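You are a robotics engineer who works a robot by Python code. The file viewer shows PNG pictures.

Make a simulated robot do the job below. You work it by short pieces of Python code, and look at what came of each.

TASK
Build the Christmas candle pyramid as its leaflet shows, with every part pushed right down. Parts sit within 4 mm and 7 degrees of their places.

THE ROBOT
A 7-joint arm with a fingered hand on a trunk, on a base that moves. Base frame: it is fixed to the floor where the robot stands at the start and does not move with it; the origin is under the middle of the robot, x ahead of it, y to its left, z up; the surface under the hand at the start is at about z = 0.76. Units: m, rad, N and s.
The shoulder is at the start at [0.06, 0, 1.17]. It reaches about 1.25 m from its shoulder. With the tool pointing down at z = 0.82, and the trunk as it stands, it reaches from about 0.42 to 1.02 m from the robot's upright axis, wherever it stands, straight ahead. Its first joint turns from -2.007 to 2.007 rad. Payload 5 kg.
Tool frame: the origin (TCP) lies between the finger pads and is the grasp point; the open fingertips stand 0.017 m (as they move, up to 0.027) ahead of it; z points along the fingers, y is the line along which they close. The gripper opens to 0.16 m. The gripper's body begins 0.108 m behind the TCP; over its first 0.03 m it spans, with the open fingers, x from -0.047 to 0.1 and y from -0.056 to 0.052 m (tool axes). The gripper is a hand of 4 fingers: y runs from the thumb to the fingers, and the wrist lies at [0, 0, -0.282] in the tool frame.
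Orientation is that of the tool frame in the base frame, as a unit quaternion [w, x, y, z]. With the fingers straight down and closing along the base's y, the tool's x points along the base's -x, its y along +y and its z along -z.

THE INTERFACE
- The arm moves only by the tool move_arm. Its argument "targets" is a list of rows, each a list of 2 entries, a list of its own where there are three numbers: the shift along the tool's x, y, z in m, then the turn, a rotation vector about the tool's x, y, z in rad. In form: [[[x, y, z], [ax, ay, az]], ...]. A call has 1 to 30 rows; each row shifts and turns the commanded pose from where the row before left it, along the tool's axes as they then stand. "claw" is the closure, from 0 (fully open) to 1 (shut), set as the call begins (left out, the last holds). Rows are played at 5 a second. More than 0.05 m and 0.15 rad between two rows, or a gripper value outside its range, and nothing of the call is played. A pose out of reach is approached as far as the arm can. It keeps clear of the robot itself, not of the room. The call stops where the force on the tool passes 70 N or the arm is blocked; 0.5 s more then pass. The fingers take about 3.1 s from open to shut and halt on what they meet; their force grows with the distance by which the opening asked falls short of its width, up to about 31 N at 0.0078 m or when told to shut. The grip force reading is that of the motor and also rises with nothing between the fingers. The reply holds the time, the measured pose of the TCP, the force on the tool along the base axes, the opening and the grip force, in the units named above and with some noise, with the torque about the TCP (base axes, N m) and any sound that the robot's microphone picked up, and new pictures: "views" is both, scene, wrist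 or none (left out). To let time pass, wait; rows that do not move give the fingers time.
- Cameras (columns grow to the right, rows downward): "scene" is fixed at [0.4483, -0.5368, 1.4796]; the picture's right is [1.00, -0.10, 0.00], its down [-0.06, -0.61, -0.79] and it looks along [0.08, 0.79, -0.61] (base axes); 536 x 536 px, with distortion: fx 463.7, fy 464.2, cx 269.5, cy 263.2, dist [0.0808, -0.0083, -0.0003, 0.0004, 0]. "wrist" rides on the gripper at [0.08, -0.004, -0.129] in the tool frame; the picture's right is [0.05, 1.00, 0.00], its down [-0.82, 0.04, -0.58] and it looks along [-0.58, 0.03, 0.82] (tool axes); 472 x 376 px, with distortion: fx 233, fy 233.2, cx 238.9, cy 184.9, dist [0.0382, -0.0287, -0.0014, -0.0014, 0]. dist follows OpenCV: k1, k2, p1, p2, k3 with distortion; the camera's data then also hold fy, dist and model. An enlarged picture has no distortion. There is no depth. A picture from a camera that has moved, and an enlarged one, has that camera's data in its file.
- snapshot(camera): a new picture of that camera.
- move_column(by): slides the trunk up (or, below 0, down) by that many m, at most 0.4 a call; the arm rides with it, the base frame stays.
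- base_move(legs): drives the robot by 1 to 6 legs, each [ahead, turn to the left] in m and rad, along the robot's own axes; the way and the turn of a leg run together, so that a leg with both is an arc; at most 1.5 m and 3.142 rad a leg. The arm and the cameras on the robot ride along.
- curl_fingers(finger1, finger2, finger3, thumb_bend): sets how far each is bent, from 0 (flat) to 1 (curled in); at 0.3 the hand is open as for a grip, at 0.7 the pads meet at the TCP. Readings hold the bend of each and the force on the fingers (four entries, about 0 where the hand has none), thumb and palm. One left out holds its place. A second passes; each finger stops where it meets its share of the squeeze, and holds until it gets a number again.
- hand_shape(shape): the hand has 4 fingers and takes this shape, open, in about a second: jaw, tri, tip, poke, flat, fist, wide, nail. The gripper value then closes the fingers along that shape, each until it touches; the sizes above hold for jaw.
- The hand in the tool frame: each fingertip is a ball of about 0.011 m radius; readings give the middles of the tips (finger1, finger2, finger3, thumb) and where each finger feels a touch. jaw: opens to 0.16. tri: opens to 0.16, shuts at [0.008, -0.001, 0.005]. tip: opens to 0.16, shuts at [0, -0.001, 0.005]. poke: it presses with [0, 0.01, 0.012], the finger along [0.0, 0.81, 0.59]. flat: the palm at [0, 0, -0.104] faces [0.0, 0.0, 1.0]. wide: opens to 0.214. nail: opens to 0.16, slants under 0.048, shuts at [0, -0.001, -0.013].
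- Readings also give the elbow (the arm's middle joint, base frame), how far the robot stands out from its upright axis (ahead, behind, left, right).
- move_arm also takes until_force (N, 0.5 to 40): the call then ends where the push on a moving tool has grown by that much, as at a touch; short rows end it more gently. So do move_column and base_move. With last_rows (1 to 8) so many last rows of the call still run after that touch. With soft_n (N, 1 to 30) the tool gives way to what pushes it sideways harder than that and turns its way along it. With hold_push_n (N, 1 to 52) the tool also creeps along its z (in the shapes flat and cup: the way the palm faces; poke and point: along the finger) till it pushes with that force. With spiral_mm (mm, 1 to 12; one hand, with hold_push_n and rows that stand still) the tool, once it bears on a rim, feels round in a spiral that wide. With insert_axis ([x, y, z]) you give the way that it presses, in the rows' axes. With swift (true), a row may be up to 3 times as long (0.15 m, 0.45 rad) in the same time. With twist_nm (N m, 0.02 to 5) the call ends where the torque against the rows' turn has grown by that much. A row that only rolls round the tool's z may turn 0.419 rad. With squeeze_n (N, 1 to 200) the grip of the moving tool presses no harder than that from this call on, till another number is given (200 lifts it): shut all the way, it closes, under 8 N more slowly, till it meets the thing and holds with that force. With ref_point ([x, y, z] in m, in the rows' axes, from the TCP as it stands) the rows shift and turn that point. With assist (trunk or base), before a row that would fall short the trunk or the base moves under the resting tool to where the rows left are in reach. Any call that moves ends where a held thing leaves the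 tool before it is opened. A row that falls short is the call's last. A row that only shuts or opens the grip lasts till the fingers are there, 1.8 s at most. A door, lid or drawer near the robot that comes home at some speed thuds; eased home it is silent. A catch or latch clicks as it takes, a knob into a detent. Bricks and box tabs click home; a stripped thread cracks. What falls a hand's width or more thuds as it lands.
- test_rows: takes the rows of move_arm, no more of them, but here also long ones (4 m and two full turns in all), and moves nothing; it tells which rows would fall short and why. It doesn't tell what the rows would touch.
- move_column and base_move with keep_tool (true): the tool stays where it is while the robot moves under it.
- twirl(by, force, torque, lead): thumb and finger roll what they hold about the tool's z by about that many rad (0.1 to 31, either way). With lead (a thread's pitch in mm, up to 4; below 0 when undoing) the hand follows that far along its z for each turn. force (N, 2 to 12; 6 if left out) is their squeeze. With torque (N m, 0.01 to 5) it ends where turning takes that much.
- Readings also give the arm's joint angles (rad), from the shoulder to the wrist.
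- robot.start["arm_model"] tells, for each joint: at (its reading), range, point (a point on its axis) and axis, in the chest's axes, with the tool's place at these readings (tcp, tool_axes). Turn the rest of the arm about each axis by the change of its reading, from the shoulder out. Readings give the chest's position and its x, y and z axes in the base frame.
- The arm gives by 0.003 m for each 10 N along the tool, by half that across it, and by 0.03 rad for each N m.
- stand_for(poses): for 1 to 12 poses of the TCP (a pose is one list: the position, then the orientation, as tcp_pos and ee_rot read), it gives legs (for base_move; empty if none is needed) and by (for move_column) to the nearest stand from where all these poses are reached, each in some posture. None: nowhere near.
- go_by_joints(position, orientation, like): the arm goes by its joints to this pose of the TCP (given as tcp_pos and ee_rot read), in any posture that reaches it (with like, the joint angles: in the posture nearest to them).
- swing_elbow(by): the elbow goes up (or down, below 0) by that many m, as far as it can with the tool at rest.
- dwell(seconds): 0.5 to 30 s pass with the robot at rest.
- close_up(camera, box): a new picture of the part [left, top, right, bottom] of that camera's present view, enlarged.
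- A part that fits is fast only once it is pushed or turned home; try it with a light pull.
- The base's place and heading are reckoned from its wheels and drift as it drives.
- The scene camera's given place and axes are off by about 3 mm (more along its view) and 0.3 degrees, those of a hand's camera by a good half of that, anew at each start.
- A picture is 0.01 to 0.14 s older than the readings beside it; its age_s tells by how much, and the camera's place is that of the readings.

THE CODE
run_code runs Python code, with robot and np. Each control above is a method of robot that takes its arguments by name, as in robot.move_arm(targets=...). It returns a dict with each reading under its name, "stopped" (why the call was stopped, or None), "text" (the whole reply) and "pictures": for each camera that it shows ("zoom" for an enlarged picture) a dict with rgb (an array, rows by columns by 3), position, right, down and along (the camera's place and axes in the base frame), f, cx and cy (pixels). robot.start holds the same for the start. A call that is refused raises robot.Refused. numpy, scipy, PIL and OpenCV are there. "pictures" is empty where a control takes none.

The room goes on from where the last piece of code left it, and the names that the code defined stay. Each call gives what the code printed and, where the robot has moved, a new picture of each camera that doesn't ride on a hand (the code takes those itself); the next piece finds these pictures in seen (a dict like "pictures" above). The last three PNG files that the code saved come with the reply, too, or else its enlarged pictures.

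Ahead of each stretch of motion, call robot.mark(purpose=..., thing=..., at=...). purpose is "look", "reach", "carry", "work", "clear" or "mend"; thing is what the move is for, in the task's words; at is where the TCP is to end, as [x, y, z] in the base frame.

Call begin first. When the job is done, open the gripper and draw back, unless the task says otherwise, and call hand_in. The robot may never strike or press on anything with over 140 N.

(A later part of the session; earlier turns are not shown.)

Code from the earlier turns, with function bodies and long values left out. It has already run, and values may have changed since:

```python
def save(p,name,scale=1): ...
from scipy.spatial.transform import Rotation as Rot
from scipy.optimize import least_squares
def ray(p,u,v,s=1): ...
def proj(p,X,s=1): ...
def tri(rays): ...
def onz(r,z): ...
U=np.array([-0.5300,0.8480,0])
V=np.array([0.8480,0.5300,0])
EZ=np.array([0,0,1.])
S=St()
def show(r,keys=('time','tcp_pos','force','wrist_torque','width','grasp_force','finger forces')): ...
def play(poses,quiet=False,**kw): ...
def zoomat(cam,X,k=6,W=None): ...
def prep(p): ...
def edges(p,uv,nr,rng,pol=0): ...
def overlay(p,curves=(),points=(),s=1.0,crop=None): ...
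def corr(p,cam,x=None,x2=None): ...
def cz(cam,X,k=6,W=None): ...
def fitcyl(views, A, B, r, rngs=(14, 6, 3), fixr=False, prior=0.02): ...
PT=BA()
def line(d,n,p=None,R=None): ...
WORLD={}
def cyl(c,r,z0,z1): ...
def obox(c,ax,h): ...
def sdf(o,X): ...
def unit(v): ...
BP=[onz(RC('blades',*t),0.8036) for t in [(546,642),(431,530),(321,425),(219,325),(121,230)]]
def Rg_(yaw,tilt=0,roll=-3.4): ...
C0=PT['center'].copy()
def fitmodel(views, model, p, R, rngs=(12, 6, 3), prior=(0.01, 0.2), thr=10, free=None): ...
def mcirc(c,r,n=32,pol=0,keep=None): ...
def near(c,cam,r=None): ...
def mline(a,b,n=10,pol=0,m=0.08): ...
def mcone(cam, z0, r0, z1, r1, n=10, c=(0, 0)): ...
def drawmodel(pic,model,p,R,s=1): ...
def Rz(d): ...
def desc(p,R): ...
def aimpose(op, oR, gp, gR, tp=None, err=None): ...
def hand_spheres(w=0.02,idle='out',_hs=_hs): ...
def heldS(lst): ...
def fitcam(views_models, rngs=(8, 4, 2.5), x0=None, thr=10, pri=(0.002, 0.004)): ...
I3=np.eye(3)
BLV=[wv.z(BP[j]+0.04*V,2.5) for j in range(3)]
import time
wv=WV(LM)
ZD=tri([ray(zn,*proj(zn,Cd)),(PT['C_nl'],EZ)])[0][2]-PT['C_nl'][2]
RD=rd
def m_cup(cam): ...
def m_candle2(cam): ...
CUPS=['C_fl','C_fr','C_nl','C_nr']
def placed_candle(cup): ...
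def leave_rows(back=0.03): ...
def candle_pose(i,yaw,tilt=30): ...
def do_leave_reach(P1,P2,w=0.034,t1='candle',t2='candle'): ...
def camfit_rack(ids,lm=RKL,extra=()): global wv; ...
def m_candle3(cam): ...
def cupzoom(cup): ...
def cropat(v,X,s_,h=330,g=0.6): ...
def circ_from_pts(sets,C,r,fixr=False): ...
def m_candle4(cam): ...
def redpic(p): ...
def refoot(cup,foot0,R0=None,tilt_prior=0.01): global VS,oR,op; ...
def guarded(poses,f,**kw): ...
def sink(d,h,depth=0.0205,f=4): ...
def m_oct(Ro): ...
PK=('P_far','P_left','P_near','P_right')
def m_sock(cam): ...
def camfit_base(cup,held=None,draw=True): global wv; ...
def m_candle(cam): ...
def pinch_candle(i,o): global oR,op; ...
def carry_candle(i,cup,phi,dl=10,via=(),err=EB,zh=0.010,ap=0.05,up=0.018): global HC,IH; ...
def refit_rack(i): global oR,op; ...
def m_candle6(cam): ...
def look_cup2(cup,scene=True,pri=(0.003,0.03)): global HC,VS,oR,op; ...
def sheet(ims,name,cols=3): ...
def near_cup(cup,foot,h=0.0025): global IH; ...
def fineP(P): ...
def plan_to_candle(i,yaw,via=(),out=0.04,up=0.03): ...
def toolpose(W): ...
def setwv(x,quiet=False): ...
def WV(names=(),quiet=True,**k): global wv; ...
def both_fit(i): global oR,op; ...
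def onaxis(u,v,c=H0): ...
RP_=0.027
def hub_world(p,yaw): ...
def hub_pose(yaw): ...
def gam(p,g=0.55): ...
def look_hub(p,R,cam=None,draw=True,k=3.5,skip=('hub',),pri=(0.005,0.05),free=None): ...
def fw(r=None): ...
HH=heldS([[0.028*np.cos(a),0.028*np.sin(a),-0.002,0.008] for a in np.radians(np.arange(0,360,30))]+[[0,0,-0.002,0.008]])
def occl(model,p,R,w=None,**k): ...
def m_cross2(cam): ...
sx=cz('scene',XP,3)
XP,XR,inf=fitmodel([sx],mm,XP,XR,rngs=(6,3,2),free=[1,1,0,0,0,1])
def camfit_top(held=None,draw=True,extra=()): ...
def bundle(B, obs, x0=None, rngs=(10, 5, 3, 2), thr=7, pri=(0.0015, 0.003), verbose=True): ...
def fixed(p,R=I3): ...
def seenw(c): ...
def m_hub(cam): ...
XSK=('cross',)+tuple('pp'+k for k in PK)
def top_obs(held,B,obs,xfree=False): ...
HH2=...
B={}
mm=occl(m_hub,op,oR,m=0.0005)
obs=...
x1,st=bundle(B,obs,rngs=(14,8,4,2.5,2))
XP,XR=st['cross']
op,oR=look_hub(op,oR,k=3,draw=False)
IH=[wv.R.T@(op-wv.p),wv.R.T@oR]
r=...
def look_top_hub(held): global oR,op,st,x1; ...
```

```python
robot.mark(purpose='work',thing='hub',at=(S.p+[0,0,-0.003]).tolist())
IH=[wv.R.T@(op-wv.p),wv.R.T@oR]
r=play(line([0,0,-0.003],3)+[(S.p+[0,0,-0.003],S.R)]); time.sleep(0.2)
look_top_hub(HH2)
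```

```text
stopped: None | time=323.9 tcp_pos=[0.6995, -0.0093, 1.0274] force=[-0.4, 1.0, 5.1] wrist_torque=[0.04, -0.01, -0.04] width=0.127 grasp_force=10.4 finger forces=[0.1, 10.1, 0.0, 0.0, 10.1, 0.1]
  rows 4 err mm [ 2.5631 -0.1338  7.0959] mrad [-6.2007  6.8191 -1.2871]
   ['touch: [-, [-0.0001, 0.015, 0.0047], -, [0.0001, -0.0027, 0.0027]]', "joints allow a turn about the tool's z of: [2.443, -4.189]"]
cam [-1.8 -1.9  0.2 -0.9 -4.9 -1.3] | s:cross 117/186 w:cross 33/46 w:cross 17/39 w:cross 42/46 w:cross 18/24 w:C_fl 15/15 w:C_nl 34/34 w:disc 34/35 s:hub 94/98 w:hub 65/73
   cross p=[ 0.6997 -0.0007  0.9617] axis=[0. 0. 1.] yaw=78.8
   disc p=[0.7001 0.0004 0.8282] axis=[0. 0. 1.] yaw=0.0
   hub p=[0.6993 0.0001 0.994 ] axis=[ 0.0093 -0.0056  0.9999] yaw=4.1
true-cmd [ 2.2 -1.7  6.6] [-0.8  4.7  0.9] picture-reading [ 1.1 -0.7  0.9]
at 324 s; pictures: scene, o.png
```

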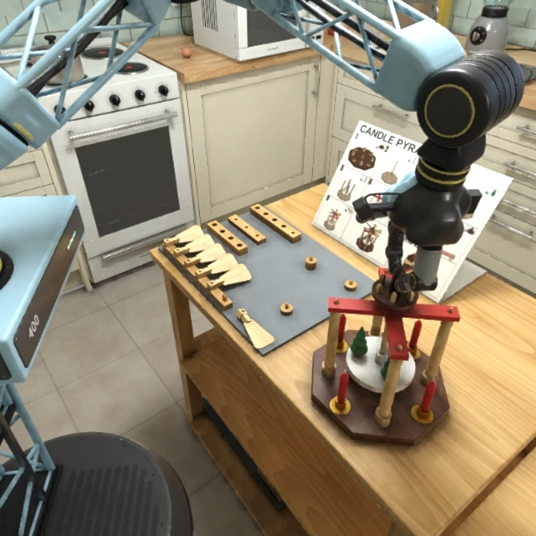

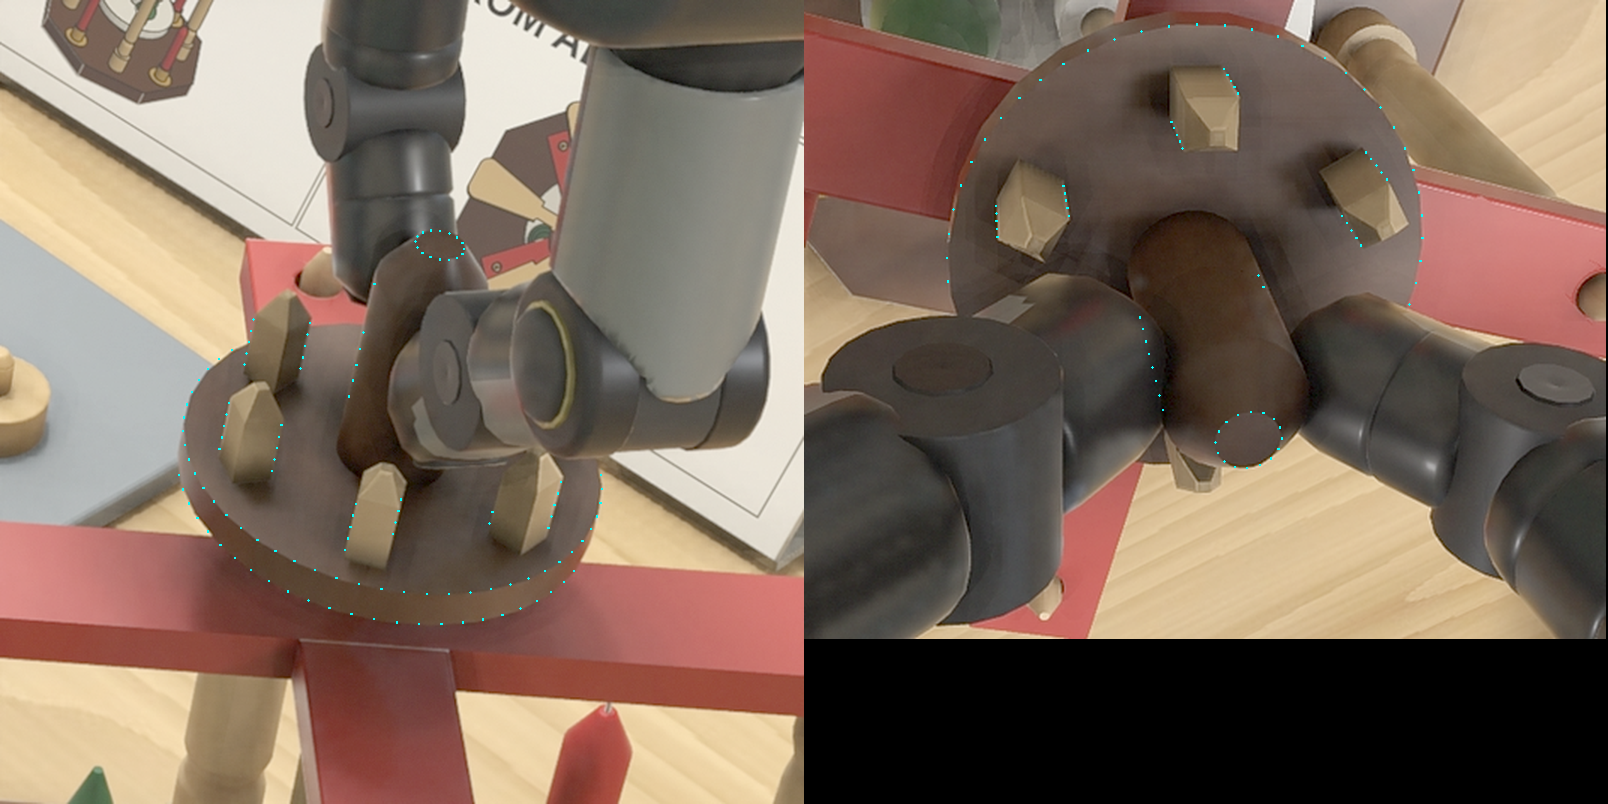

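```python
HUBP,HUBR=op.copy(),oR.copy()
print(BP)
zb=cz('scene',BP[1]+0.04*V,6); save(zb,'s.png',3)
save(BLV[1],'w.png',3)
zl=cz('scene',[0.487,0.16,0.78],6); save(zl,'l.png',3)
```

```text
[array([0.3962, 0.2809, 0.8036]), array([0.3685, 0.3259, 0.8036]), array([0.3402, 0.3709, 0.8036]), array([0.3124, 0.4163, 0.8036]), array([0.284 , 0.4621, 0.8036])]
at 324 s; pictures: s.png, w.png, l.png
```

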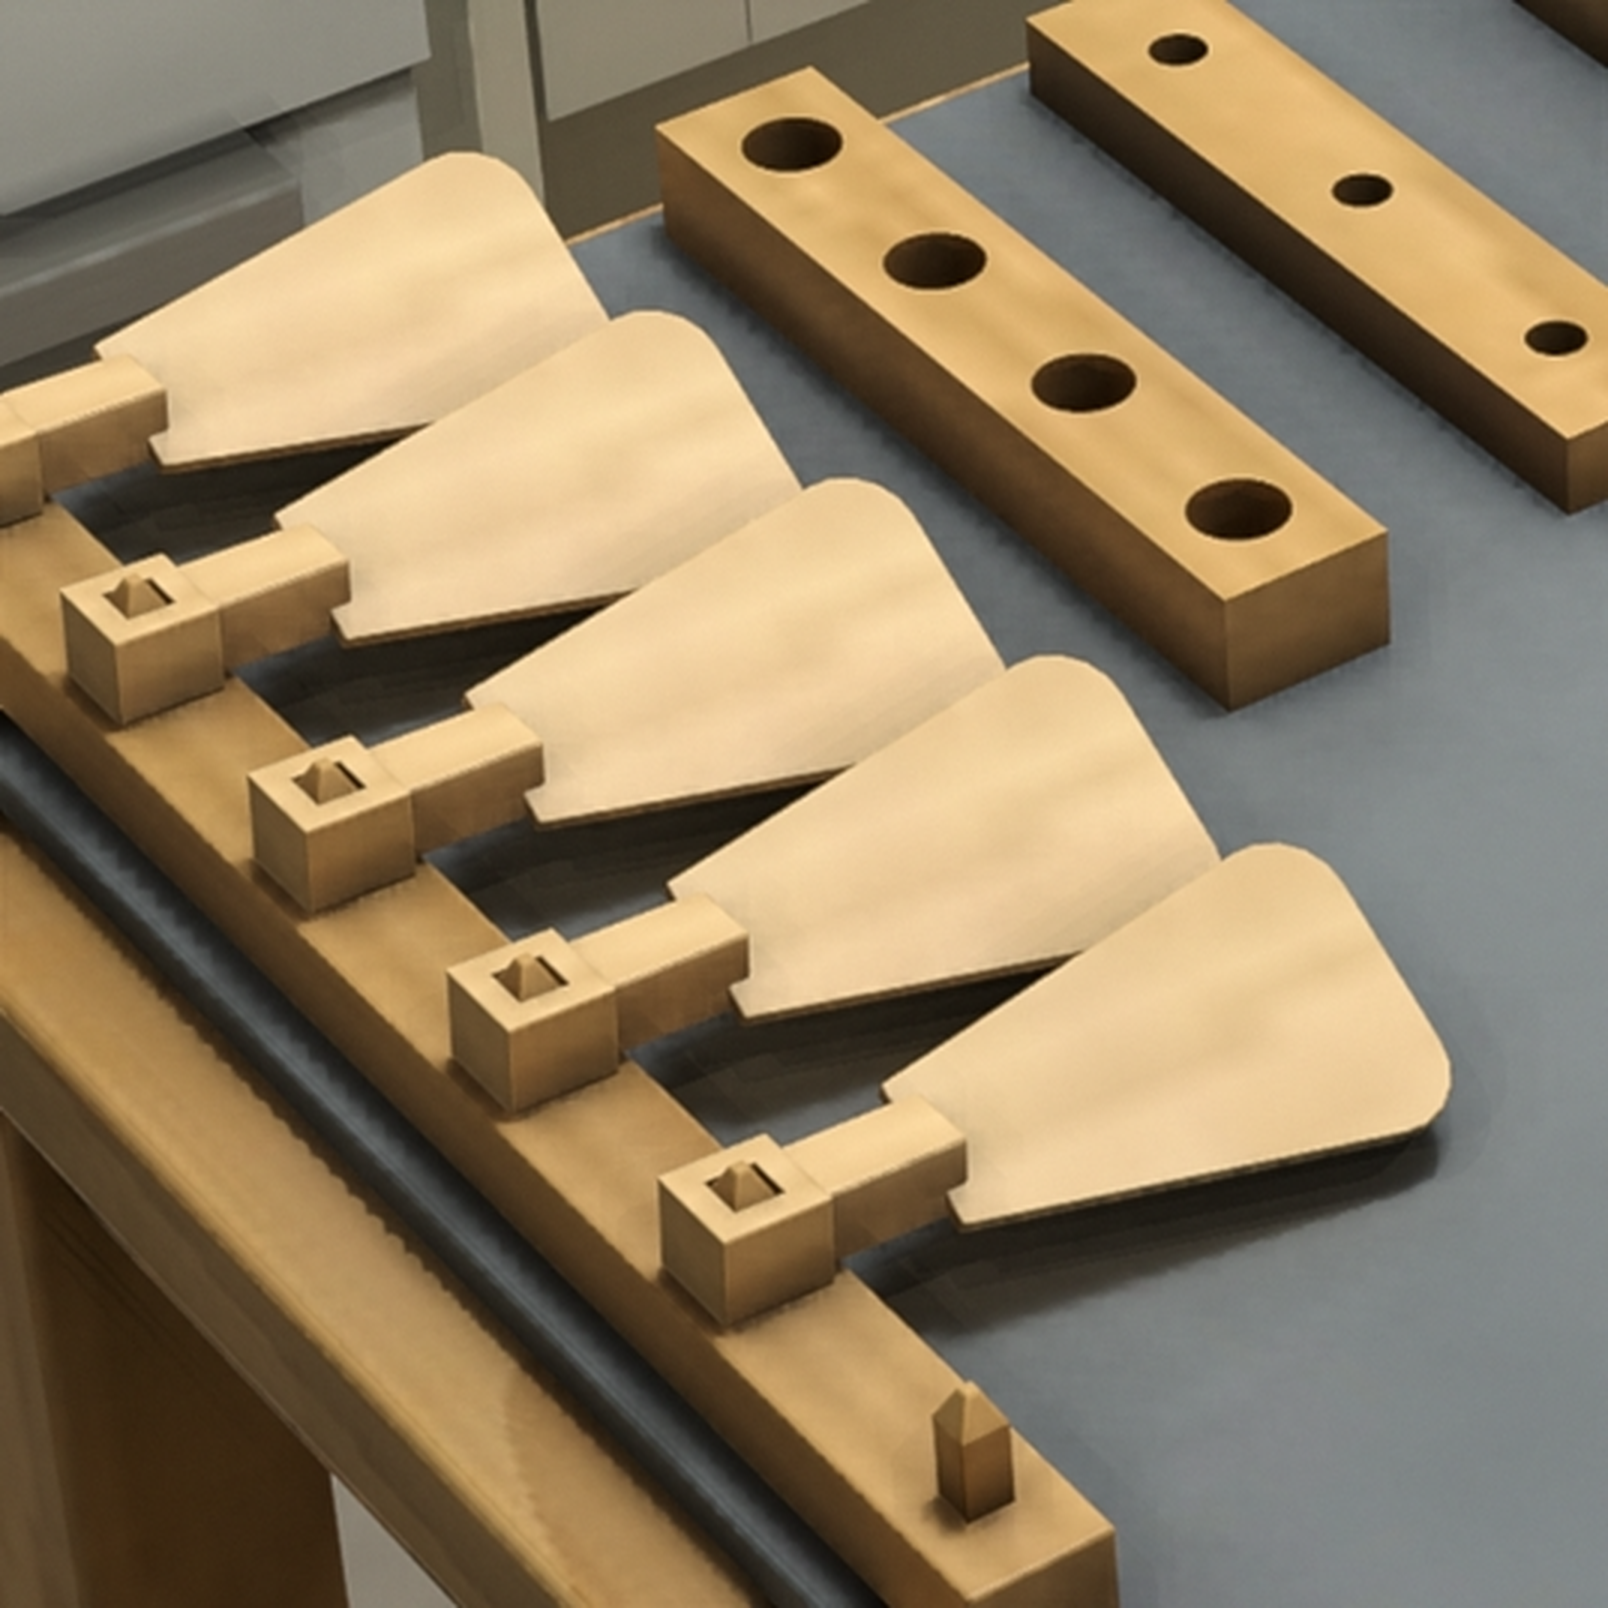

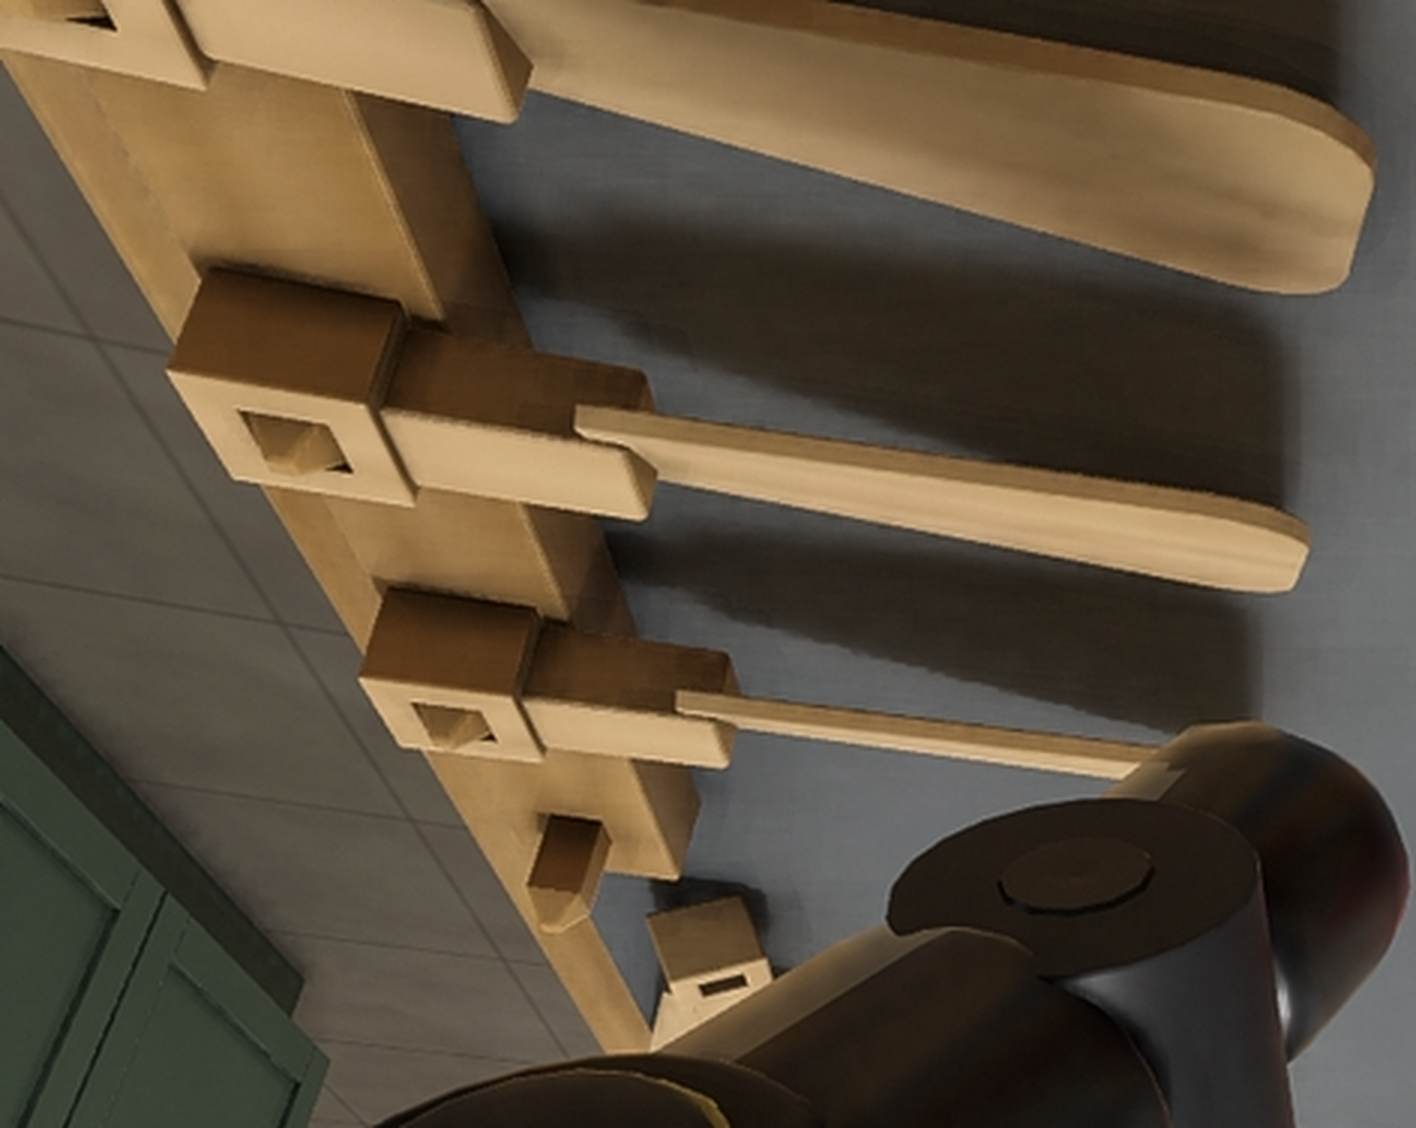

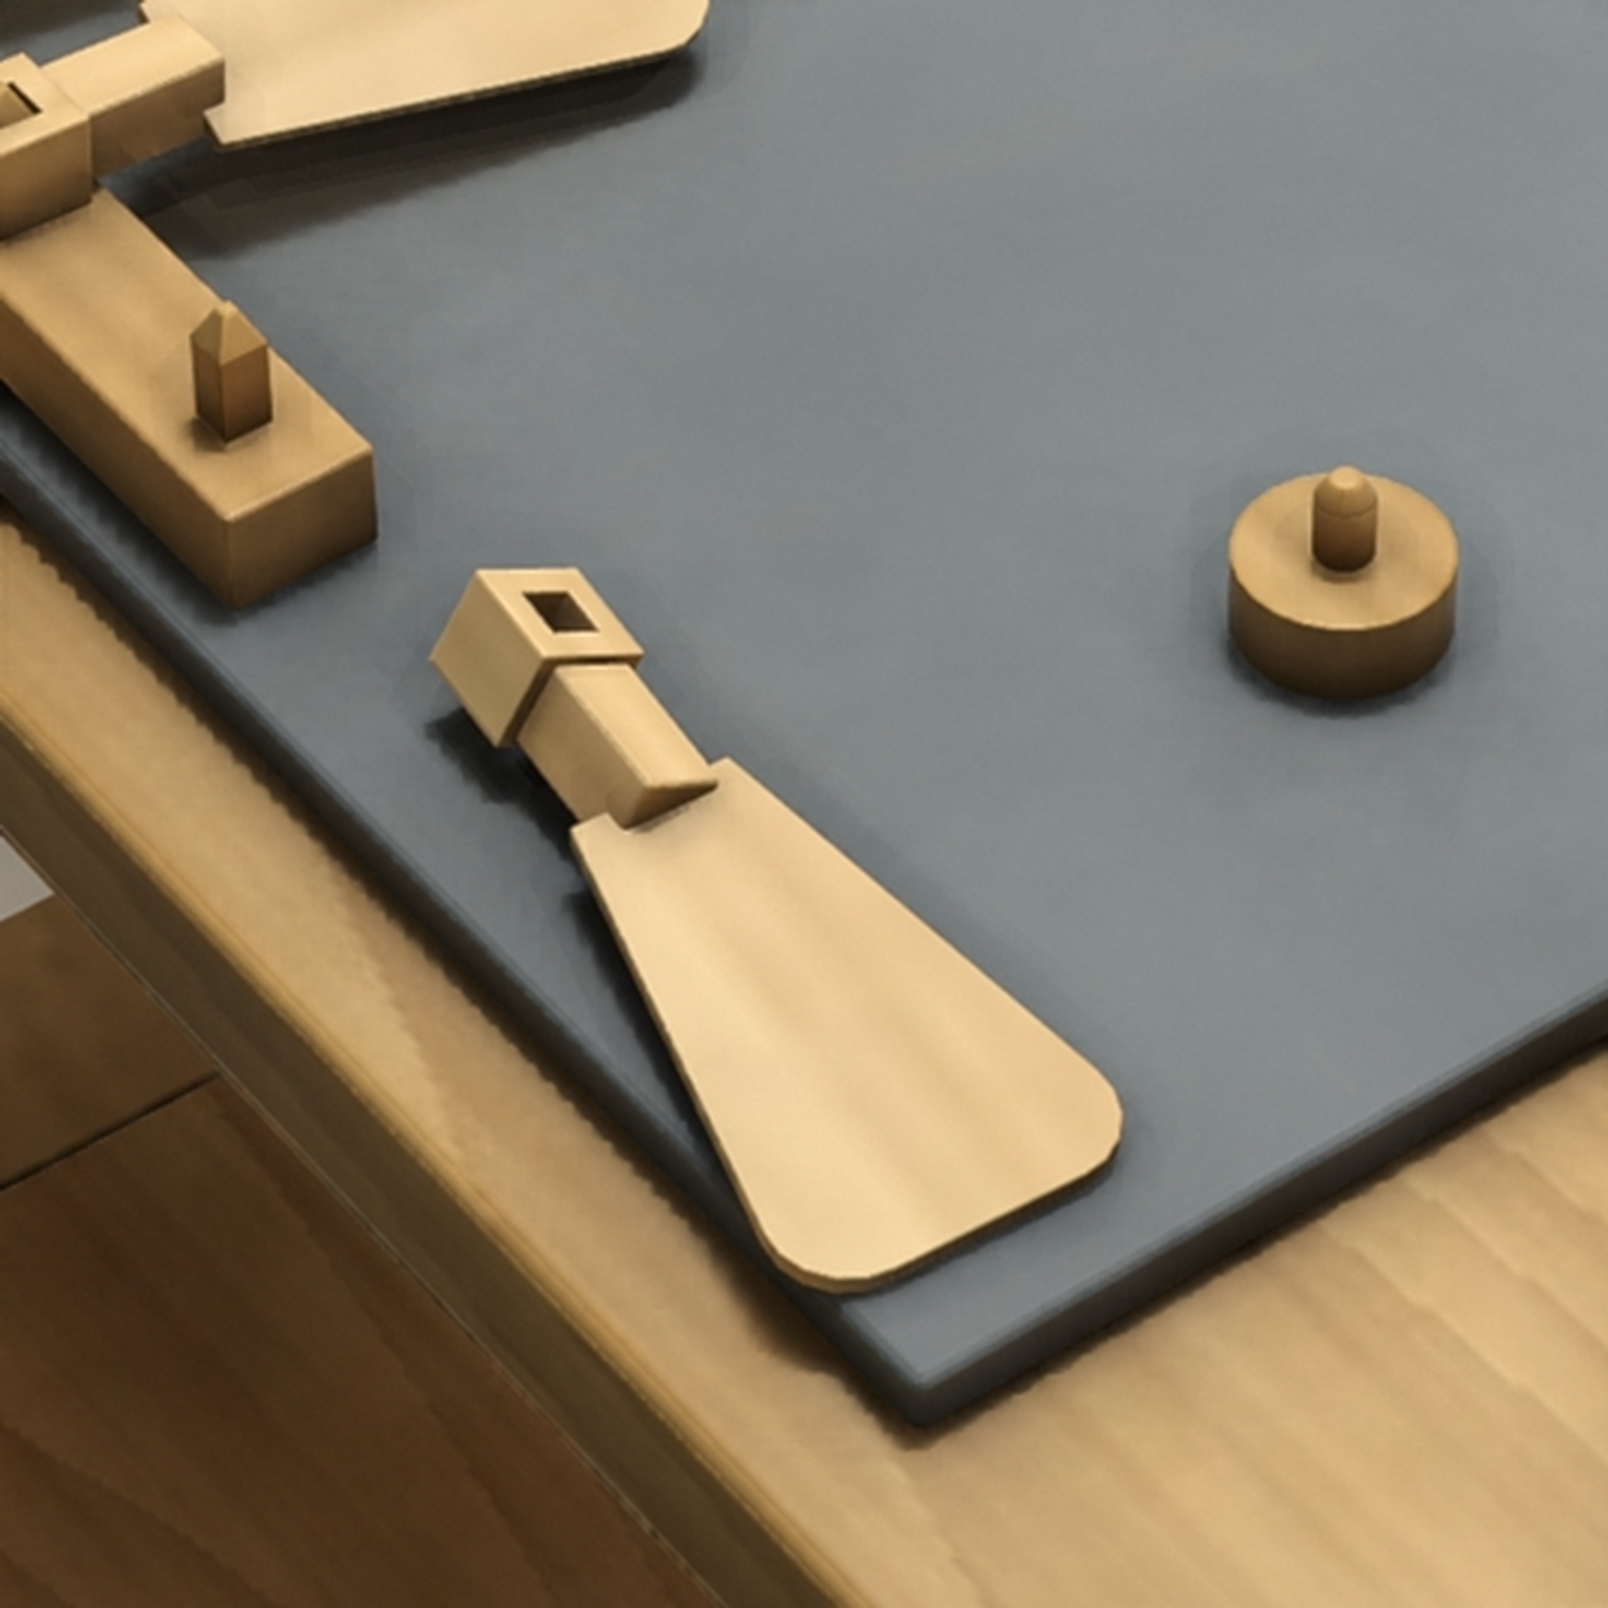

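```python
BPn=['a','b','c','h','nw','nh','xn','xp','w0','al','t','xe','w1']
bp=dict(a=0.008,b=0.008,c=0.0075,h=0.0039,nw=0.005,nh=0.006,xn=0.030,xp=0.027,w0=0.011,al=0.52,t=0.001,xe=0.108,w1=0.025)
def pad(q,x,w,s): al=q['al']; return np.array([x,w*np.cos(al)-s*q['t']*np.sin(al),w*np.sin(al)+s*q['t']*np.cos(al)])
def bpts(q):
    a,b,c,h,nw,nh,xn=[q[k] for k in('a','b','c','h','nw','nh','xn')]
    return dict(B1=[-a,b,c],B2=[a,b,c],B3=[a,-b,c],B4=[-a,-b,c],b1=[-a,b,-c],b2=[a,b,-c],b3=[a,-b,-c],b4=[-a,-b,-c],H1=[-h,h,c],H2=[h,h,c],H3=[h,-h,c],H4=[-h,-h,c],
      N1=[a,nw,nh],N4=[a,-nw,nh],N2=[xn,nw,nh],N3=[xn,-nw,nh],n2=[xn,nw,-nh],PL=pad(q,q['xp'],-q['w0'],1),PH=pad(q,q['xp'],q['w0'],1),pH=pad(q,q['xp'],q['w0'],-1))
OB=[(zb,0,dict(B1=(659,1181),B2=(766,1133),B3=(832,1196),B4=(722,1245),b4=(726,1328),b3=(834,1276),b1=(662,1265),H1=(705,1186),H3=(784,1190),H4=(733,1213),N2=(920,1095),N3=(965,1139),PL=(963,1223),PH=(881,1088))),
    (zb,1,dict(B2=(553,929),B3=(615,987),b4=(512,1113),N2=(704,895),N3=(747,936),PL=(745,1017),PH=(667,885))),
    (BLV[1],1,dict(B1=(167,371),B2=(368,406),B3=(414,504),B4=(235,478),b1=(210,270),b2=(402,305),H1=(238,410),H2=(328,425),H3=(353,473),N1=(382,410),N4=(420,490),N3=(645,520),N2=(620,447),n2=(642,372),PH=(577,430),pH=(577,406))),
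    (BLV[1],0,dict(B1=(359,680),B2=(515,696),B3=(543,762),B4=(400,746),b1=(388,590),b2=(538,608),N3=(726,768),N2=(713,718),n2=(727,653)))]
ks=BPn[:11]; R32=Rz(32)
def res(x):
    q=dict(bp); q.update(zip(ks,x[:11])); P_=bpts(q); o=[]
    for v,i,d in OB:
        p=x[11+6*i:14+6*i]; R=Rot.from_rotvec(x[14+6*i:17+6*i]).as_matrix()@R32
        for k,uv in d.items(): o.append(proj(v,p+R@np.array(P_[k]),3)-uv)
    return np.concatenate(o+[x[14:17]*100,x[20:23]*100])
s=least_squares(res,np.r_[[bp[k] for k in ks],BP[0]-[0,0,0.011],0,0,0,BP[1]-[0,0,0.011],0,0,0],loss='soft_l1',f_scale=2,x_scale=1e-3)
bp.update(zip(ks,s.x[:11])); print({k:round(v,4) for k,v in bp.items()},np.round(s.x[11:],4),np.round(abs(s.fun).max(),1),np.median(abs(s.fun)))
p0b=s.x[11:14]; R0b=Rot.from_rotvec(s.x[14:17]).as_matrix()@R32
n_=R0b@[0,-np.sin(bp['al']),np.cos(bp['al'])]; e_=R0b@[0,np.cos(bp['al']),np.sin(bp['al'])]
for uv in [(1410,1130),(1440,1110),(1450,1080),(1440,1045),(1340,882),(1310,852),(1270,843),(1235,852),(1100,945),(1200,1172)]:
    o_,d_=ray(zb,*uv,3); X=o_+d_*((p0b+n_*bp['t']-o_)@n_)/(d_@n_); print(uv,np.round(1000*np.array([(X-p0b)@R0b[:,0],(X-p0b)@e_]),1))
```

```text
{'a': np.float64(0.0081), 'b': np.float64(0.0078), 'c': np.float64(0.0068), 'h': np.float64(0.0036), 'nw': np.float64(0.0059), 'nh': np.float64(0.0053), 'xn': np.float64(0.0295), 'xp': np.float64(0.0262), 'w0': np.float64(0.0107), 'al': np.float64(0.5042), 't': np.float64(0.0012), 'xe': 0.108, 'w1': 0.025} [ 0.3954  0.2803  0.7925 -0.0388  0.036   0.0066  0.3673  0.3254  0.7925 -0.0359  0.037   0.0014] 6.0 1.231712779712808
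(1410, 1130) [ 89.2 -23.1]
(1440, 1110) [ 94.7 -22.2]
(1450, 1080) [ 98.4 -18.9]
(1440, 1045) [ 99.9 -13.8]
(1340, 882) [100.1  12.8]
(1310, 852) [98.7 18.4]
(1270, 843) [94.2 21.7]
(1235, 852) [88.9 22.4]
(1100, 945) [64.3 17.4]
(1200, 1172) [ 59.4 -17. ]
at 324 s; pictures: none, as the robot has not moved
```

```python
bp.update(a=0.008,b=0.008,c=0.007,h=0.0037,nw=0.006,nh=0.0053,xn=0.0295,xp=0.0262,w0=0.0107,al=np.radians(29.5),t=0.0012,xe=0.100,w1=0.0249)
def box_edges(lo,hi,cam,n=8,skipx=None,both=True):
    lo=np.array(lo,float);hi=np.array(hi,float); o=[]
    for ax in range(3):
        j,k=[(1,2),(0,2),(0,1)][ax]
        for sj in(0,1):
            for sk in(0,1):
                A=lo.copy();A[j]=(lo,hi)[sj][j];A[k]=(lo,hi)[sk][k];B_=A.copy();B_[ax]=hi[ax]
                if skipx is not None and ax!=0 and abs(A[0]-skipx)<1e-9: continue
                d=unit(cam-(A+B_)/2); fj=d[j]*(2*sj-1); fk=d[k]*(2*sk-1)
                if max(fj,fk)<0.02: continue
                if min(fj,fk)>0 and (min(fj,fk)<0.15 or not both): continue
                o.append(mline(A,B_,n,m=0.12))
    return o
def blade_prims(p=np.zeros(3),R=I3,q=None,hole=False):
    q=bp if q is None else q; Q=R@Rot.from_rotvec([q['al'],0,0]).as_matrix()
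    o=[('b',p,R,np.array([q['a'],q['b'],q['c']])),('b',p+R@[(q['a']+q['xn'])/2,0,0],R,np.array([(q['xn']-q['a'])/2,q['nw'],q['nh']]))]
    xs=np.linspace(q['xp'],q['xe'],9)
    for x0,x1_ in zip(xs[:-1],xs[1:]):
        w=min(q['w0']+(q['w1']-q['w0'])*((x0+x1_)/2-q['xp'])/(q['xe']-q['xp']),0.0227); o.append(('b',p+R@[(x0+x1_)/2,0,0],Q,np.array([(x1_-x0)/2,w,q['t']])))
    return o
def selfvis(cam,lst,prims):
    out=[]
    for X,T,pol in lst:
        d=cam-X; d/=np.linalg.norm(d,axis=1)[:,None]; ts=np.arange(0.0015,0.04,0.001); Q=(X[:,None]+ts[None,:,None]*d[:,None]).reshape(-1,3)
        ok=np.all([(sdf(o,Q).reshape(len(X),-1)>-0.0002).all(1) for o in prims],0)
        if ok.sum()>1: out.append((X[ok],T[ok],pol))
    return out
def m_blade(cam,q=None):
    q=bp if q is None else q; a,b,c,h=q['a'],q['b'],q['c'],q['h']
    o=box_edges([-a,-b,-c],[a,b,c],cam,7)+box_edges([a+0.001,-q['nw'],-q['nh']],[q['xp'],q['nw'],q['nh']],cam,7)[:4][:sum(1 for e in box_edges([a+0.001,-q['nw'],-q['nh']],[q['xp'],q['nw'],q['nh']],cam,7) if abs(e[1][0,0])>0.9)]
    zs=c if cam[2]>0 else -c
    if abs(cam[2])>0.25*np.linalg.norm(cam):
        for A,B_ in [((-h,-h),(h,-h)),((h,-h),(h,h)),((h,h),(-h,h)),((-h,h),(-h,-h))]: o.append(mline([*A,zs],[*B_,zs],4,m=0.2))
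    n_=np.array([0,-np.sin(q['al']),np.cos(q['al'])]); e_=np.array([0,np.cos(q['al']),np.sin(q['al'])]); dc=unit(cam-[0.06,0,0]); up=1 if dc@n_>0 else -1
    wat=lambda x:q['w0']+(q['w1']-q['w0'])*(x-q['xp'])/(q['xe']-q['xp'])
    for sg in(-1,1):
        s_=-up if dc@(sg*e_)>0 else up   # outline edge
        o.append(mline(pad(q,q['xp'],sg*q['w0'],s_),pad(q,0.089,sg*wat(0.089),s_),16,m=0.04))
    s_=-up if unit(cam-[q['xe'],0,0])[0]>0 else up
    o.append(mline(pad(q,q['xe'],-0.013,s_),pad(q,q['xe'],0.013,s_),8))
    return selfvis(cam,o,blade_prims(q=q)[:2]+[('b',np.array([0.063,0,0]),Rot.from_rotvec([q['al'],0,0]).as_matrix(),np.array([0.036,0.0105,q['t']]))])
# rack corners from the last picture
for nm,uv in [('near top',(228,520)),('far top',(371,447))]:
    X=onz(ray(zl,*uv,3),0.7855); print(nm,np.round(1000*np.array([(X-PT['peg6'])@V,(X-PT['peg6'])@U]),1))
print('peg foot',onz(ray(zl,226,441,3),0.7855)-PT['peg6'], 'rack bottom',tri([ray(zl,234,611,3),(onz(ray(zl,228,520,3),0.7855),EZ)]))
BL=[]
for i in range(5):
    p_=np.array([*BP[i][:2],0.7925])+[-0.0008,-0.0006,0]; R_=R32@Rot.from_rotvec([0,0.05,0]).as_matrix(); BL.append((p_,R_)); WORLD['blade%d'%i]=blade_prims(p_,R_)
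zb2=cz('scene',BP[3]+0.04*V,6); ims=[]
for i in range(5):
    vs=[zb if i<2 else zb2]+([BLV[1]] if i<2 else [BLV[2]] if i==2 else []); mm=occl(m_blade,*BL[i],skip=('blade%d'%i,'racks'),hand=False,m=0.0003)
    p_,R_,inf=fitmodel(vs,mm,*BL[i],rngs=(6,3,2),prior=(0.002,0.03),thr=6); BL[i]=(p_,R_); WORLD['blade%d'%i]=blade_prims(p_,R_)
    print(i,np.round(p_,4),np.round(Rot.from_matrix(R_).as_euler('ZYX',degrees=True),1),inf['inl'],inf['n'],inf['med'])
    if i<2: ims+=[drawmodel(v,mm,p_,R_,1.7) for v in vs]
sheet(ims,'o.png',2)
```

```text
near top [-10.9 -15.5]
far top [ 10.3 -15.1]
peg foot [-0.001  -0.0047 -0.0183] rack bottom (array([0.4223, 0.2165, 0.7703]), [np.float64(0.06), np.float64(0.06)])
0 [0.3954 0.2803 0.7925] [32.4  2.5 -1.5] 222 259 0.43
1 [0.3672 0.3254 0.7925] [32.1  2.8 -1.8] 227 262 0.44
2 [0.3393 0.3706 0.7925] [32.1  2.7 -2. ] 207 239 0.38
3 [0.3114 0.4151 0.7929] [31.9  2.9  0. ] 127 138 0.22
4 [0.2834 0.46   0.793 ] [32.   2.9  0.4] 127 137 0.21
at 324 s; pictures: o.png
```

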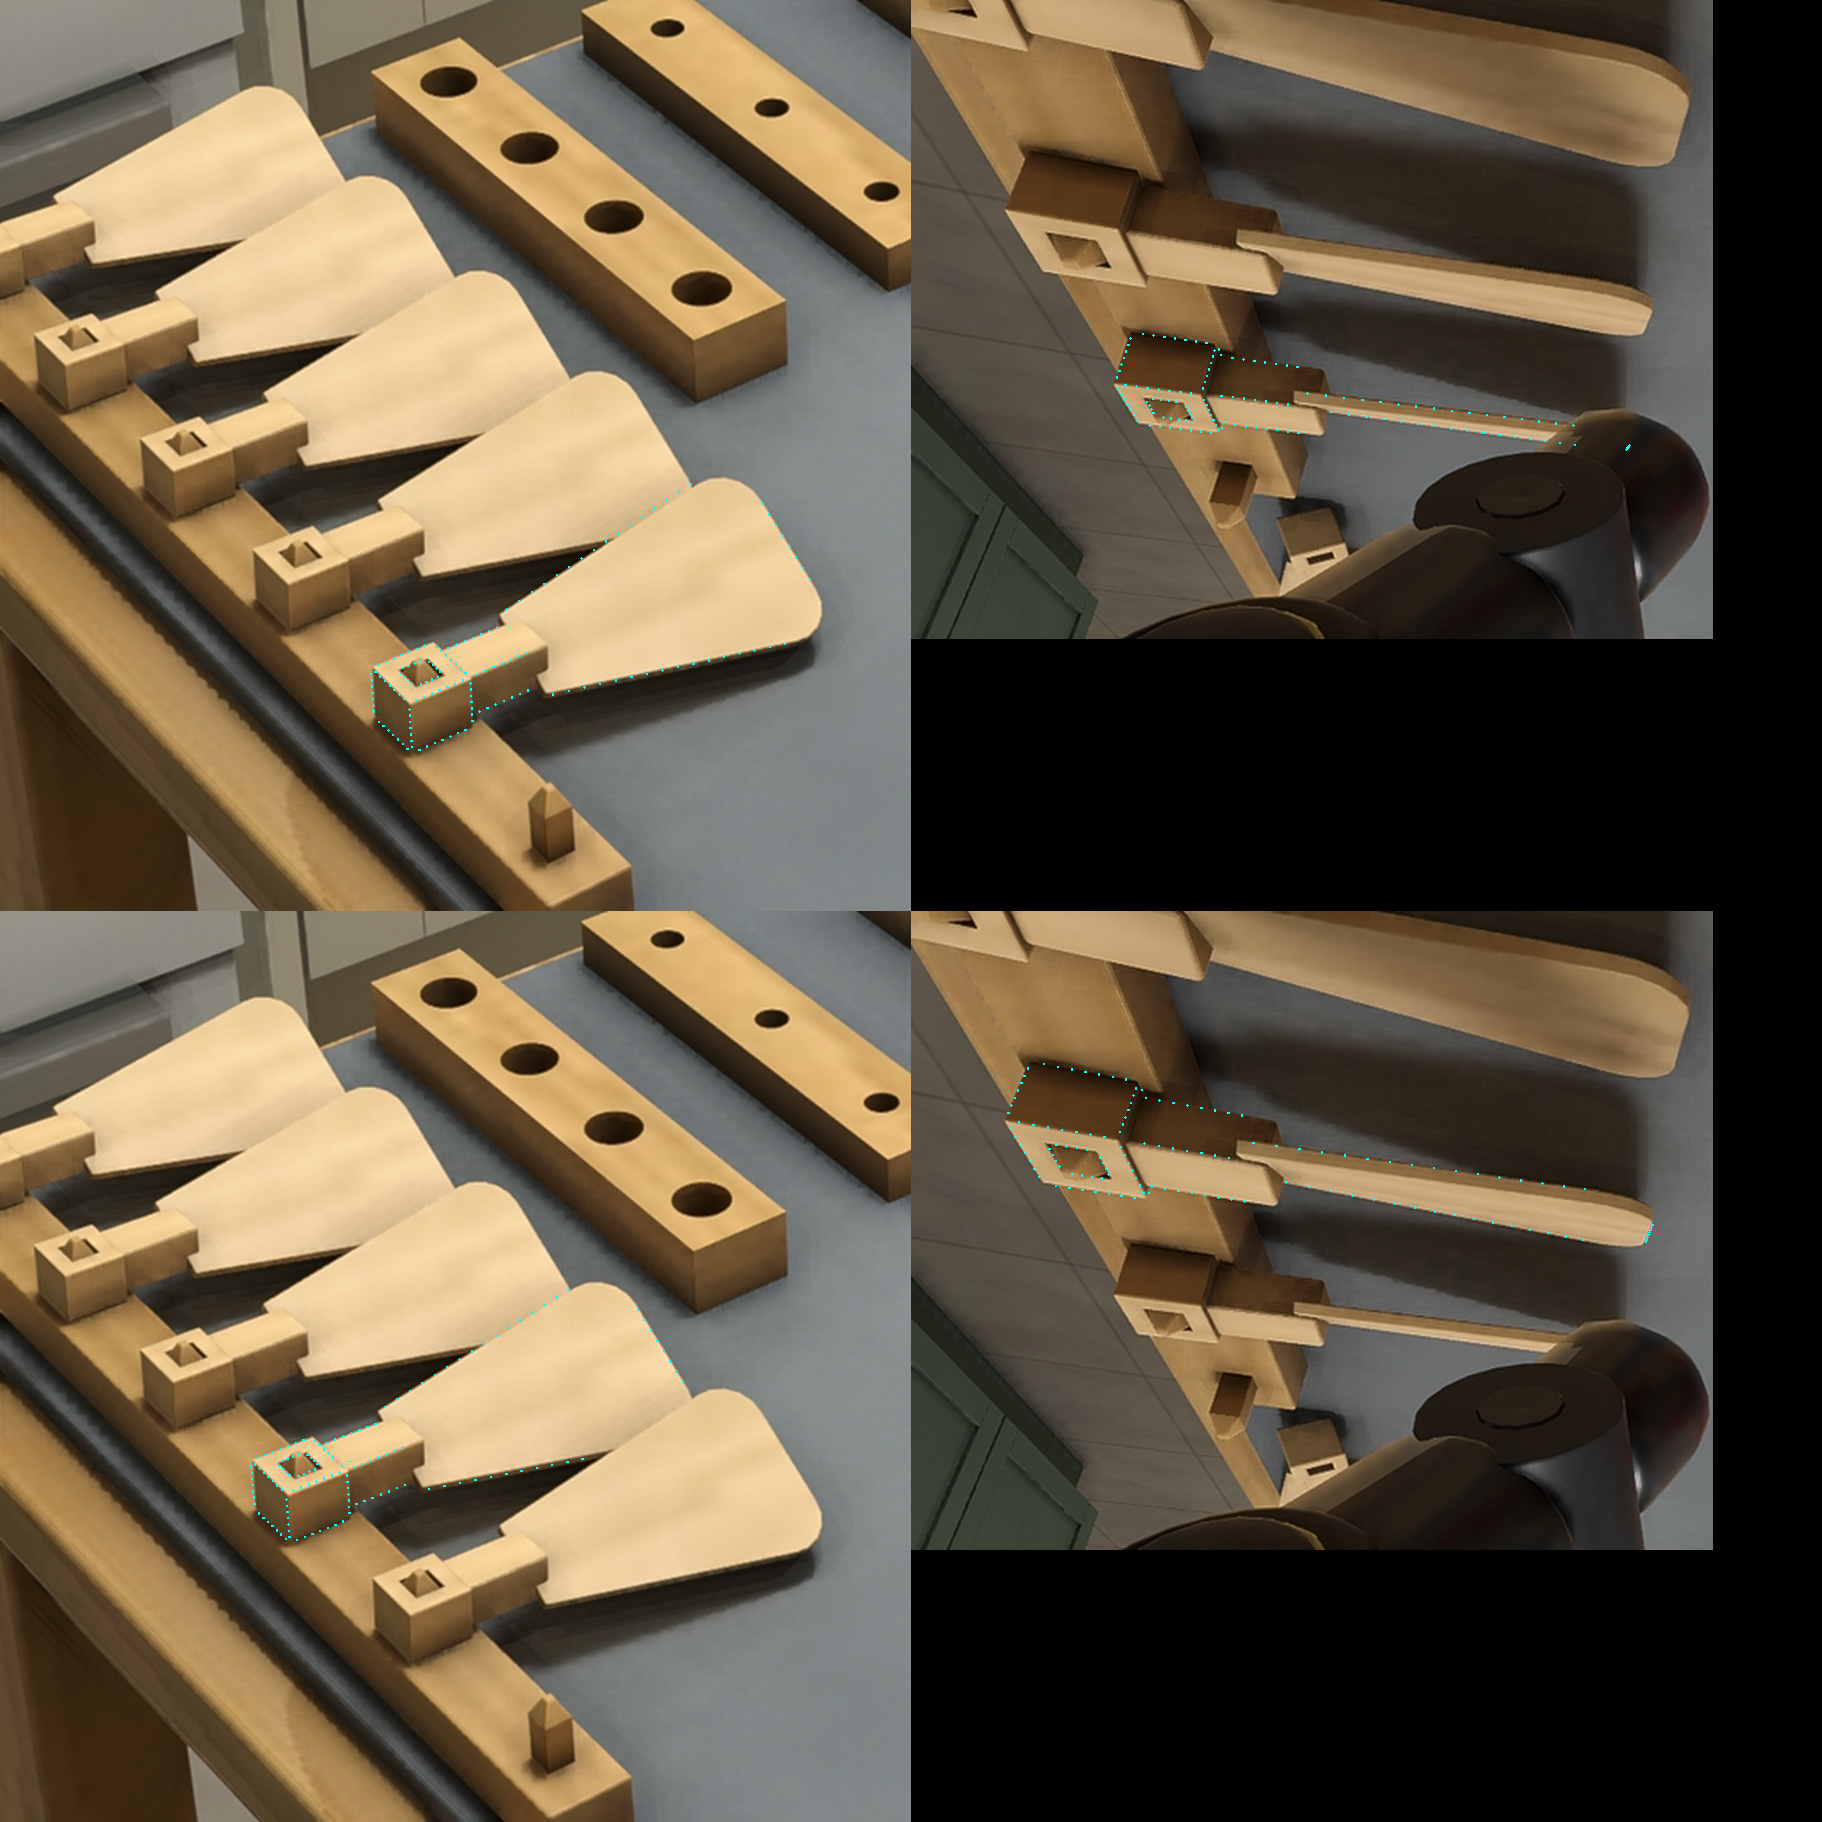

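```python
pegs=[np.array([*(BL[0][0][:2]-0.0003*V[:2]+k*0.053*U[:2]),0.7855]) for k in range(-1,5)]; print(np.round(pegs,4))
cR=(pegs[0]+pegs[-1])/2
WORLD['racks']=WORLD['racks'][:3]
WORLD['brack']=[obox([*cR[:2],0.778],U,[0.1325+0.0155,0.0106,0.0075])]
def peg_prims(c): return [obox(c+[0,0,0.0065],U,[0.0033,0.0033,0.0065]),cyl(c,0.0018,c[2],c[2]+0.0185)]
WORLD['pegs']=[o for c in pegs for o in peg_prims(c)]
WORLD['hub']=hub_world(HUBP,4.1); WORLD['spindle']=WORLD['spindle'][:1]+[cyl(C0,0.006,0.9,0.99)]+WORLD['spindle'][2:]
PC=np.array([0,-0.0003,0.005])
def neck_pose(bl,mode,tau,x0=0.018,z0=0.001,roll=-2.8,lvl=True):
    p,R=bl; az=np.degrees(np.arctan2(R[1,0],R[0,0]))
    Rt=Rg_(az-90,-tau,roll) if mode=='B' else Rg_(az+90,tau,roll)
    return p+R@[x0,0,z0]-Rt@PC,Rt
def dparts(pose,w,prims,idle='out',tags=None):
    H=hand_spheres(w,idle); X=pose[0]+H[:,:3]@pose[1].T; d=np.min([sdf(o,X) for o in prims],0)-H[:,3]
    return [round(1000*float(d[H[:,4]==t].min()),1) for t in (tags or (1,3,4))]
for mode,i in (('B',0),('A',4)):
  for tau in (0,8,15,22):
    for x0,z0 in ((0.017,0.001),(0.0185,0.001),(0.0185,0.0025),(0.020,0.001)):
        ps=neck_pose(BL[i],mode,tau,x0,z0); pr=WORLD['blade%d'%i]
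        print(mode,tau,x0,z0,'rack',dparts(ps,0.0085,WORLD['brack'],'both'),'neck',dparts(ps,0.0085,pr[1:2],tags=(1,3)),'block',dparts(ps,0.0085,pr[:1],tags=(1,3)),'paddle',dparts(ps,0.0085,pr[2:],tags=(1,3)))
print([(round(r['width'],4),r['grasp_force'],r['bend'][0]) for r in S.log[-45:]])
```

```text
[[0.4232 0.2352 0.7855]
 [0.3951 0.2801 0.7855]
 [0.367  0.3251 0.7855]
 [0.3389 0.37   0.7855]
 [0.3109 0.415  0.7855]
 [0.2828 0.4599 0.7855]]
B 0 0.017 0.001 rack [-3.4, -2.2, 18.3] neck [-3.0, -3.4] block [-0.8, -0.4] paddle [-1.7, -0.2]
B 0 0.0185 0.001 rack [-1.9, -0.7, 18.2] neck [-3.0, -3.4] block [0.4, 0.9] paddle [-2.9, -1.4]
B 0 0.0185 0.0025 rack [-1.8, -0.6, 18.8] neck [-3.0, -3.4] block [0.4, 0.9] paddle [-3.3, -0.6]
B 0 0.02 0.001 rack [-0.4, 0.8, 18.2] neck [-3.0, -3.4] block [1.6, 2.2] paddle [-4.1, -2.6]
B 8 0.017 0.001 rack [-2.5, -1.3, 16.9] neck [-3.0, -3.4] block [-0.8, -0.4] paddle [-1.7, -0.2]
B 8 0.0185 0.001 rack [-1.5, -0.2, 16.8] neck [-3.0, -3.4] block [0.3, 0.9] paddle [-2.9, -1.4]
B 8 0.0185 0.0025 rack [-0.4, 0.8, 17.2] neck [-3.0, -3.4] block [0.3, 0.9] paddle [-3.3, -0.6]
B 8 0.02 0.001 rack [-0.4, 1.0, 16.8] neck [-3.0, -3.4] block [1.6, 2.3] paddle [-4.1, -2.6]
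B 15 0.017 0.001 rack [-2.5, -1.2, 16.0] neck [-3.0, -3.4] block [-0.9, -0.3] paddle [-1.6, -0.2]
B 15 0.0185 0.001 rack [-1.5, -0.1, 15.8] neck [-3.0, -3.4] block [0.3, 1.0] paddle [-2.9, -1.5]
B 15 0.0185 0.0025 rack [-0.4, 0.9, 16.2] neck [-3.0, -3.4] block [0.3, 1.0] paddle [-3.2, -0.6]
B 15 0.02 0.001 rack [-0.4, 1.0, 15.7] neck [-3.0, -3.4] block [1.6, 2.3] paddle [-4.0, -2.6]
B 22 0.017 0.001 rack [-2.6, -1.2, 14.8] neck [-3.0, -3.4] block [-0.9, -0.3] paddle [-1.6, -0.3]
B 22 0.0185 0.001 rack [-1.6, -0.1, 14.6] neck [-3.0, -3.4] block [0.3, 1.0] paddle [-2.9, -1.5]
B 22 0.0185 0.0025 rack [-0.5, 0.9, 15.0] neck [-3.0, -3.4] block [0.3, 1.0] paddle [-3.2, -0.6]
B 22 0.02 0.001 rack [-0.5, 1.1, 14.5] neck [-3.0, -3.4] block [1.5, 2.4] paddle [-4.0, -2.6]
A 0 0.017 0.001 rack [-3.0, -1.3, 68.5] neck [-3.0, -3.4] block [-0.8, -0.4] paddle [-0.5, -0.5]
A 0 0.0185 0.001 rack [-1.5, -0.1, 68.5] neck [-3.0, -3.4] block [0.4, 0.9] paddle [-1.6, -1.8]
A 0 0.0185 0.0025 rack [-1.4, -0.1, 69.0] neck [-3.0, -3.4] block [0.4, 0.9] paddle [-0.7, -2.4]
A 0 0.02 0.001 rack [0.0, 1.3, 68.5] neck [-3.0, -3.4] block [1.6, 2.2] paddle [-2.6, -3.0]
A 8 0.017 0.001 rack [-2.0, -0.8, 67.2] neck [-3.0, -3.4] block [-0.8, -0.4] paddle [-0.5, -0.6]
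A 8 0.0185 0.001 rack [-1.0, 0.2, 67.1] neck [-3.0, -3.4] block [0.4, 0.9] paddle [-1.6, -1.9]
A 8 0.0185 0.0025 rack [0.1, 1.2, 67.7] neck [-3.0, -3.4] block [0.4, 0.9] paddle [-0.7, -2.4]
A 8 0.02 0.001 rack [0.1, 1.4, 67.0] neck [-3.0, -3.4] block [1.6, 2.3] paddle [-2.6, -3.1]
A 15 0.017 0.001 rack [-2.0, -0.8, 65.6] neck [-3.0, -3.4] block [-0.9, -0.3] paddle [-0.5, -0.6]
A 15 0.0185 0.001 rack [-1.0, 0.3, 65.4] neck [-3.0, -3.4] block [0.3, 1.0] paddle [-1.6, -1.9]
A 15 0.0185 0.0025 rack [0.1, 1.3, 66.1] neck [-3.0, -3.4] block [0.3, 1.0] paddle [-0.7, -2.5]
A 15 0.02 0.001 rack [0.1, 1.4, 65.2] neck [-3.0, -3.4] block [1.6, 2.3] paddle [-2.6, -3.1]
A 22 0.017 0.001 rack [-2.0, -0.7, 63.9] neck [-3.0, -3.4] block [-0.9, -0.3] paddle [-0.4, -0.7]
A 22 0.0185 0.001 rack [-1.0, 0.3, 63.5] neck [-3.0, -3.4] block [0.3, 1.0] paddle [-1.6, -1.9]
A 22 0.0185 0.0025 rack [0.1, 1.4, 64.2] neck [-3.0, -3.4] block [0.3, 1.0] paddle [-0.7, -2.5]
A 22 0.02 0.001 rack [0.1, 1.5, 63.3] neck [-3.0, -3.4] block [1.6, 2.4] paddle [-2.6, -3.1]
[(0.059, 0.2, 0.02), (0.0589, 0.1, 0.02), (0.063, 0.1, 0.02), (0.0421, 15.0, 0.15), (0.0421, 14.1, 0.27), (0.042, 13.6, 0.27), (0.042, 14.1, 0.27), (0.0421, 13.6, 0.27), (0.0425, 14.0, 0.27), (0.0664, 0.1, 0.03), (0.0664, 0.0, 0.01), (0.0247, 0.0, 0.03), (0.0266, 0.0, 0.07), (0.0106, 10.3, 0.13), (0.0102, 10.1, 0.27), (0.0103, 10.9, 0.27), (0.0353, 0.0, 0.01), (0.0356, 0.0, 0.01), (0.021, 0.1, 0.01), (0.0115, 10.0, 0.04), (0.01, 9.9, 0.27), (0.01, 10.2, 0.27), (0.01, 10.0, 0.27), (0.0099, 10.2, 0.27), (0.034, 0.1, 0.03), (0.0344, 0.0, 0.03), (0.0089, 8.5, 0.06), (0.0181, 0.0, 0.05), (0.0097, 9.7, 0.14), (0.0097, 9.7, 0.25), (0.0097, 9.8, 0.25), (0.0102, 10.0, 0.25), (0.0332, 0.1, 0.02), (0.0333, 0.0, 0.02), (0.0261, 4.3, 0.02), (0.009, 9.6, 0.13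), (0.009, 9.5, 0.26), (0.009, 10.4, 0.26), (0.0091, 9.7, 0.26), (0.0329, 0.0, 0.01), (0.0329, 0.1, 0.01), (0.0276, 0.1, 0.02), (0.1313, 5.3, 0.02), (0.1273, 8.9, 0.02), (0.127, 10.4, 0.02)]
at 324 s; pictures: none, as the robot has not moved
```

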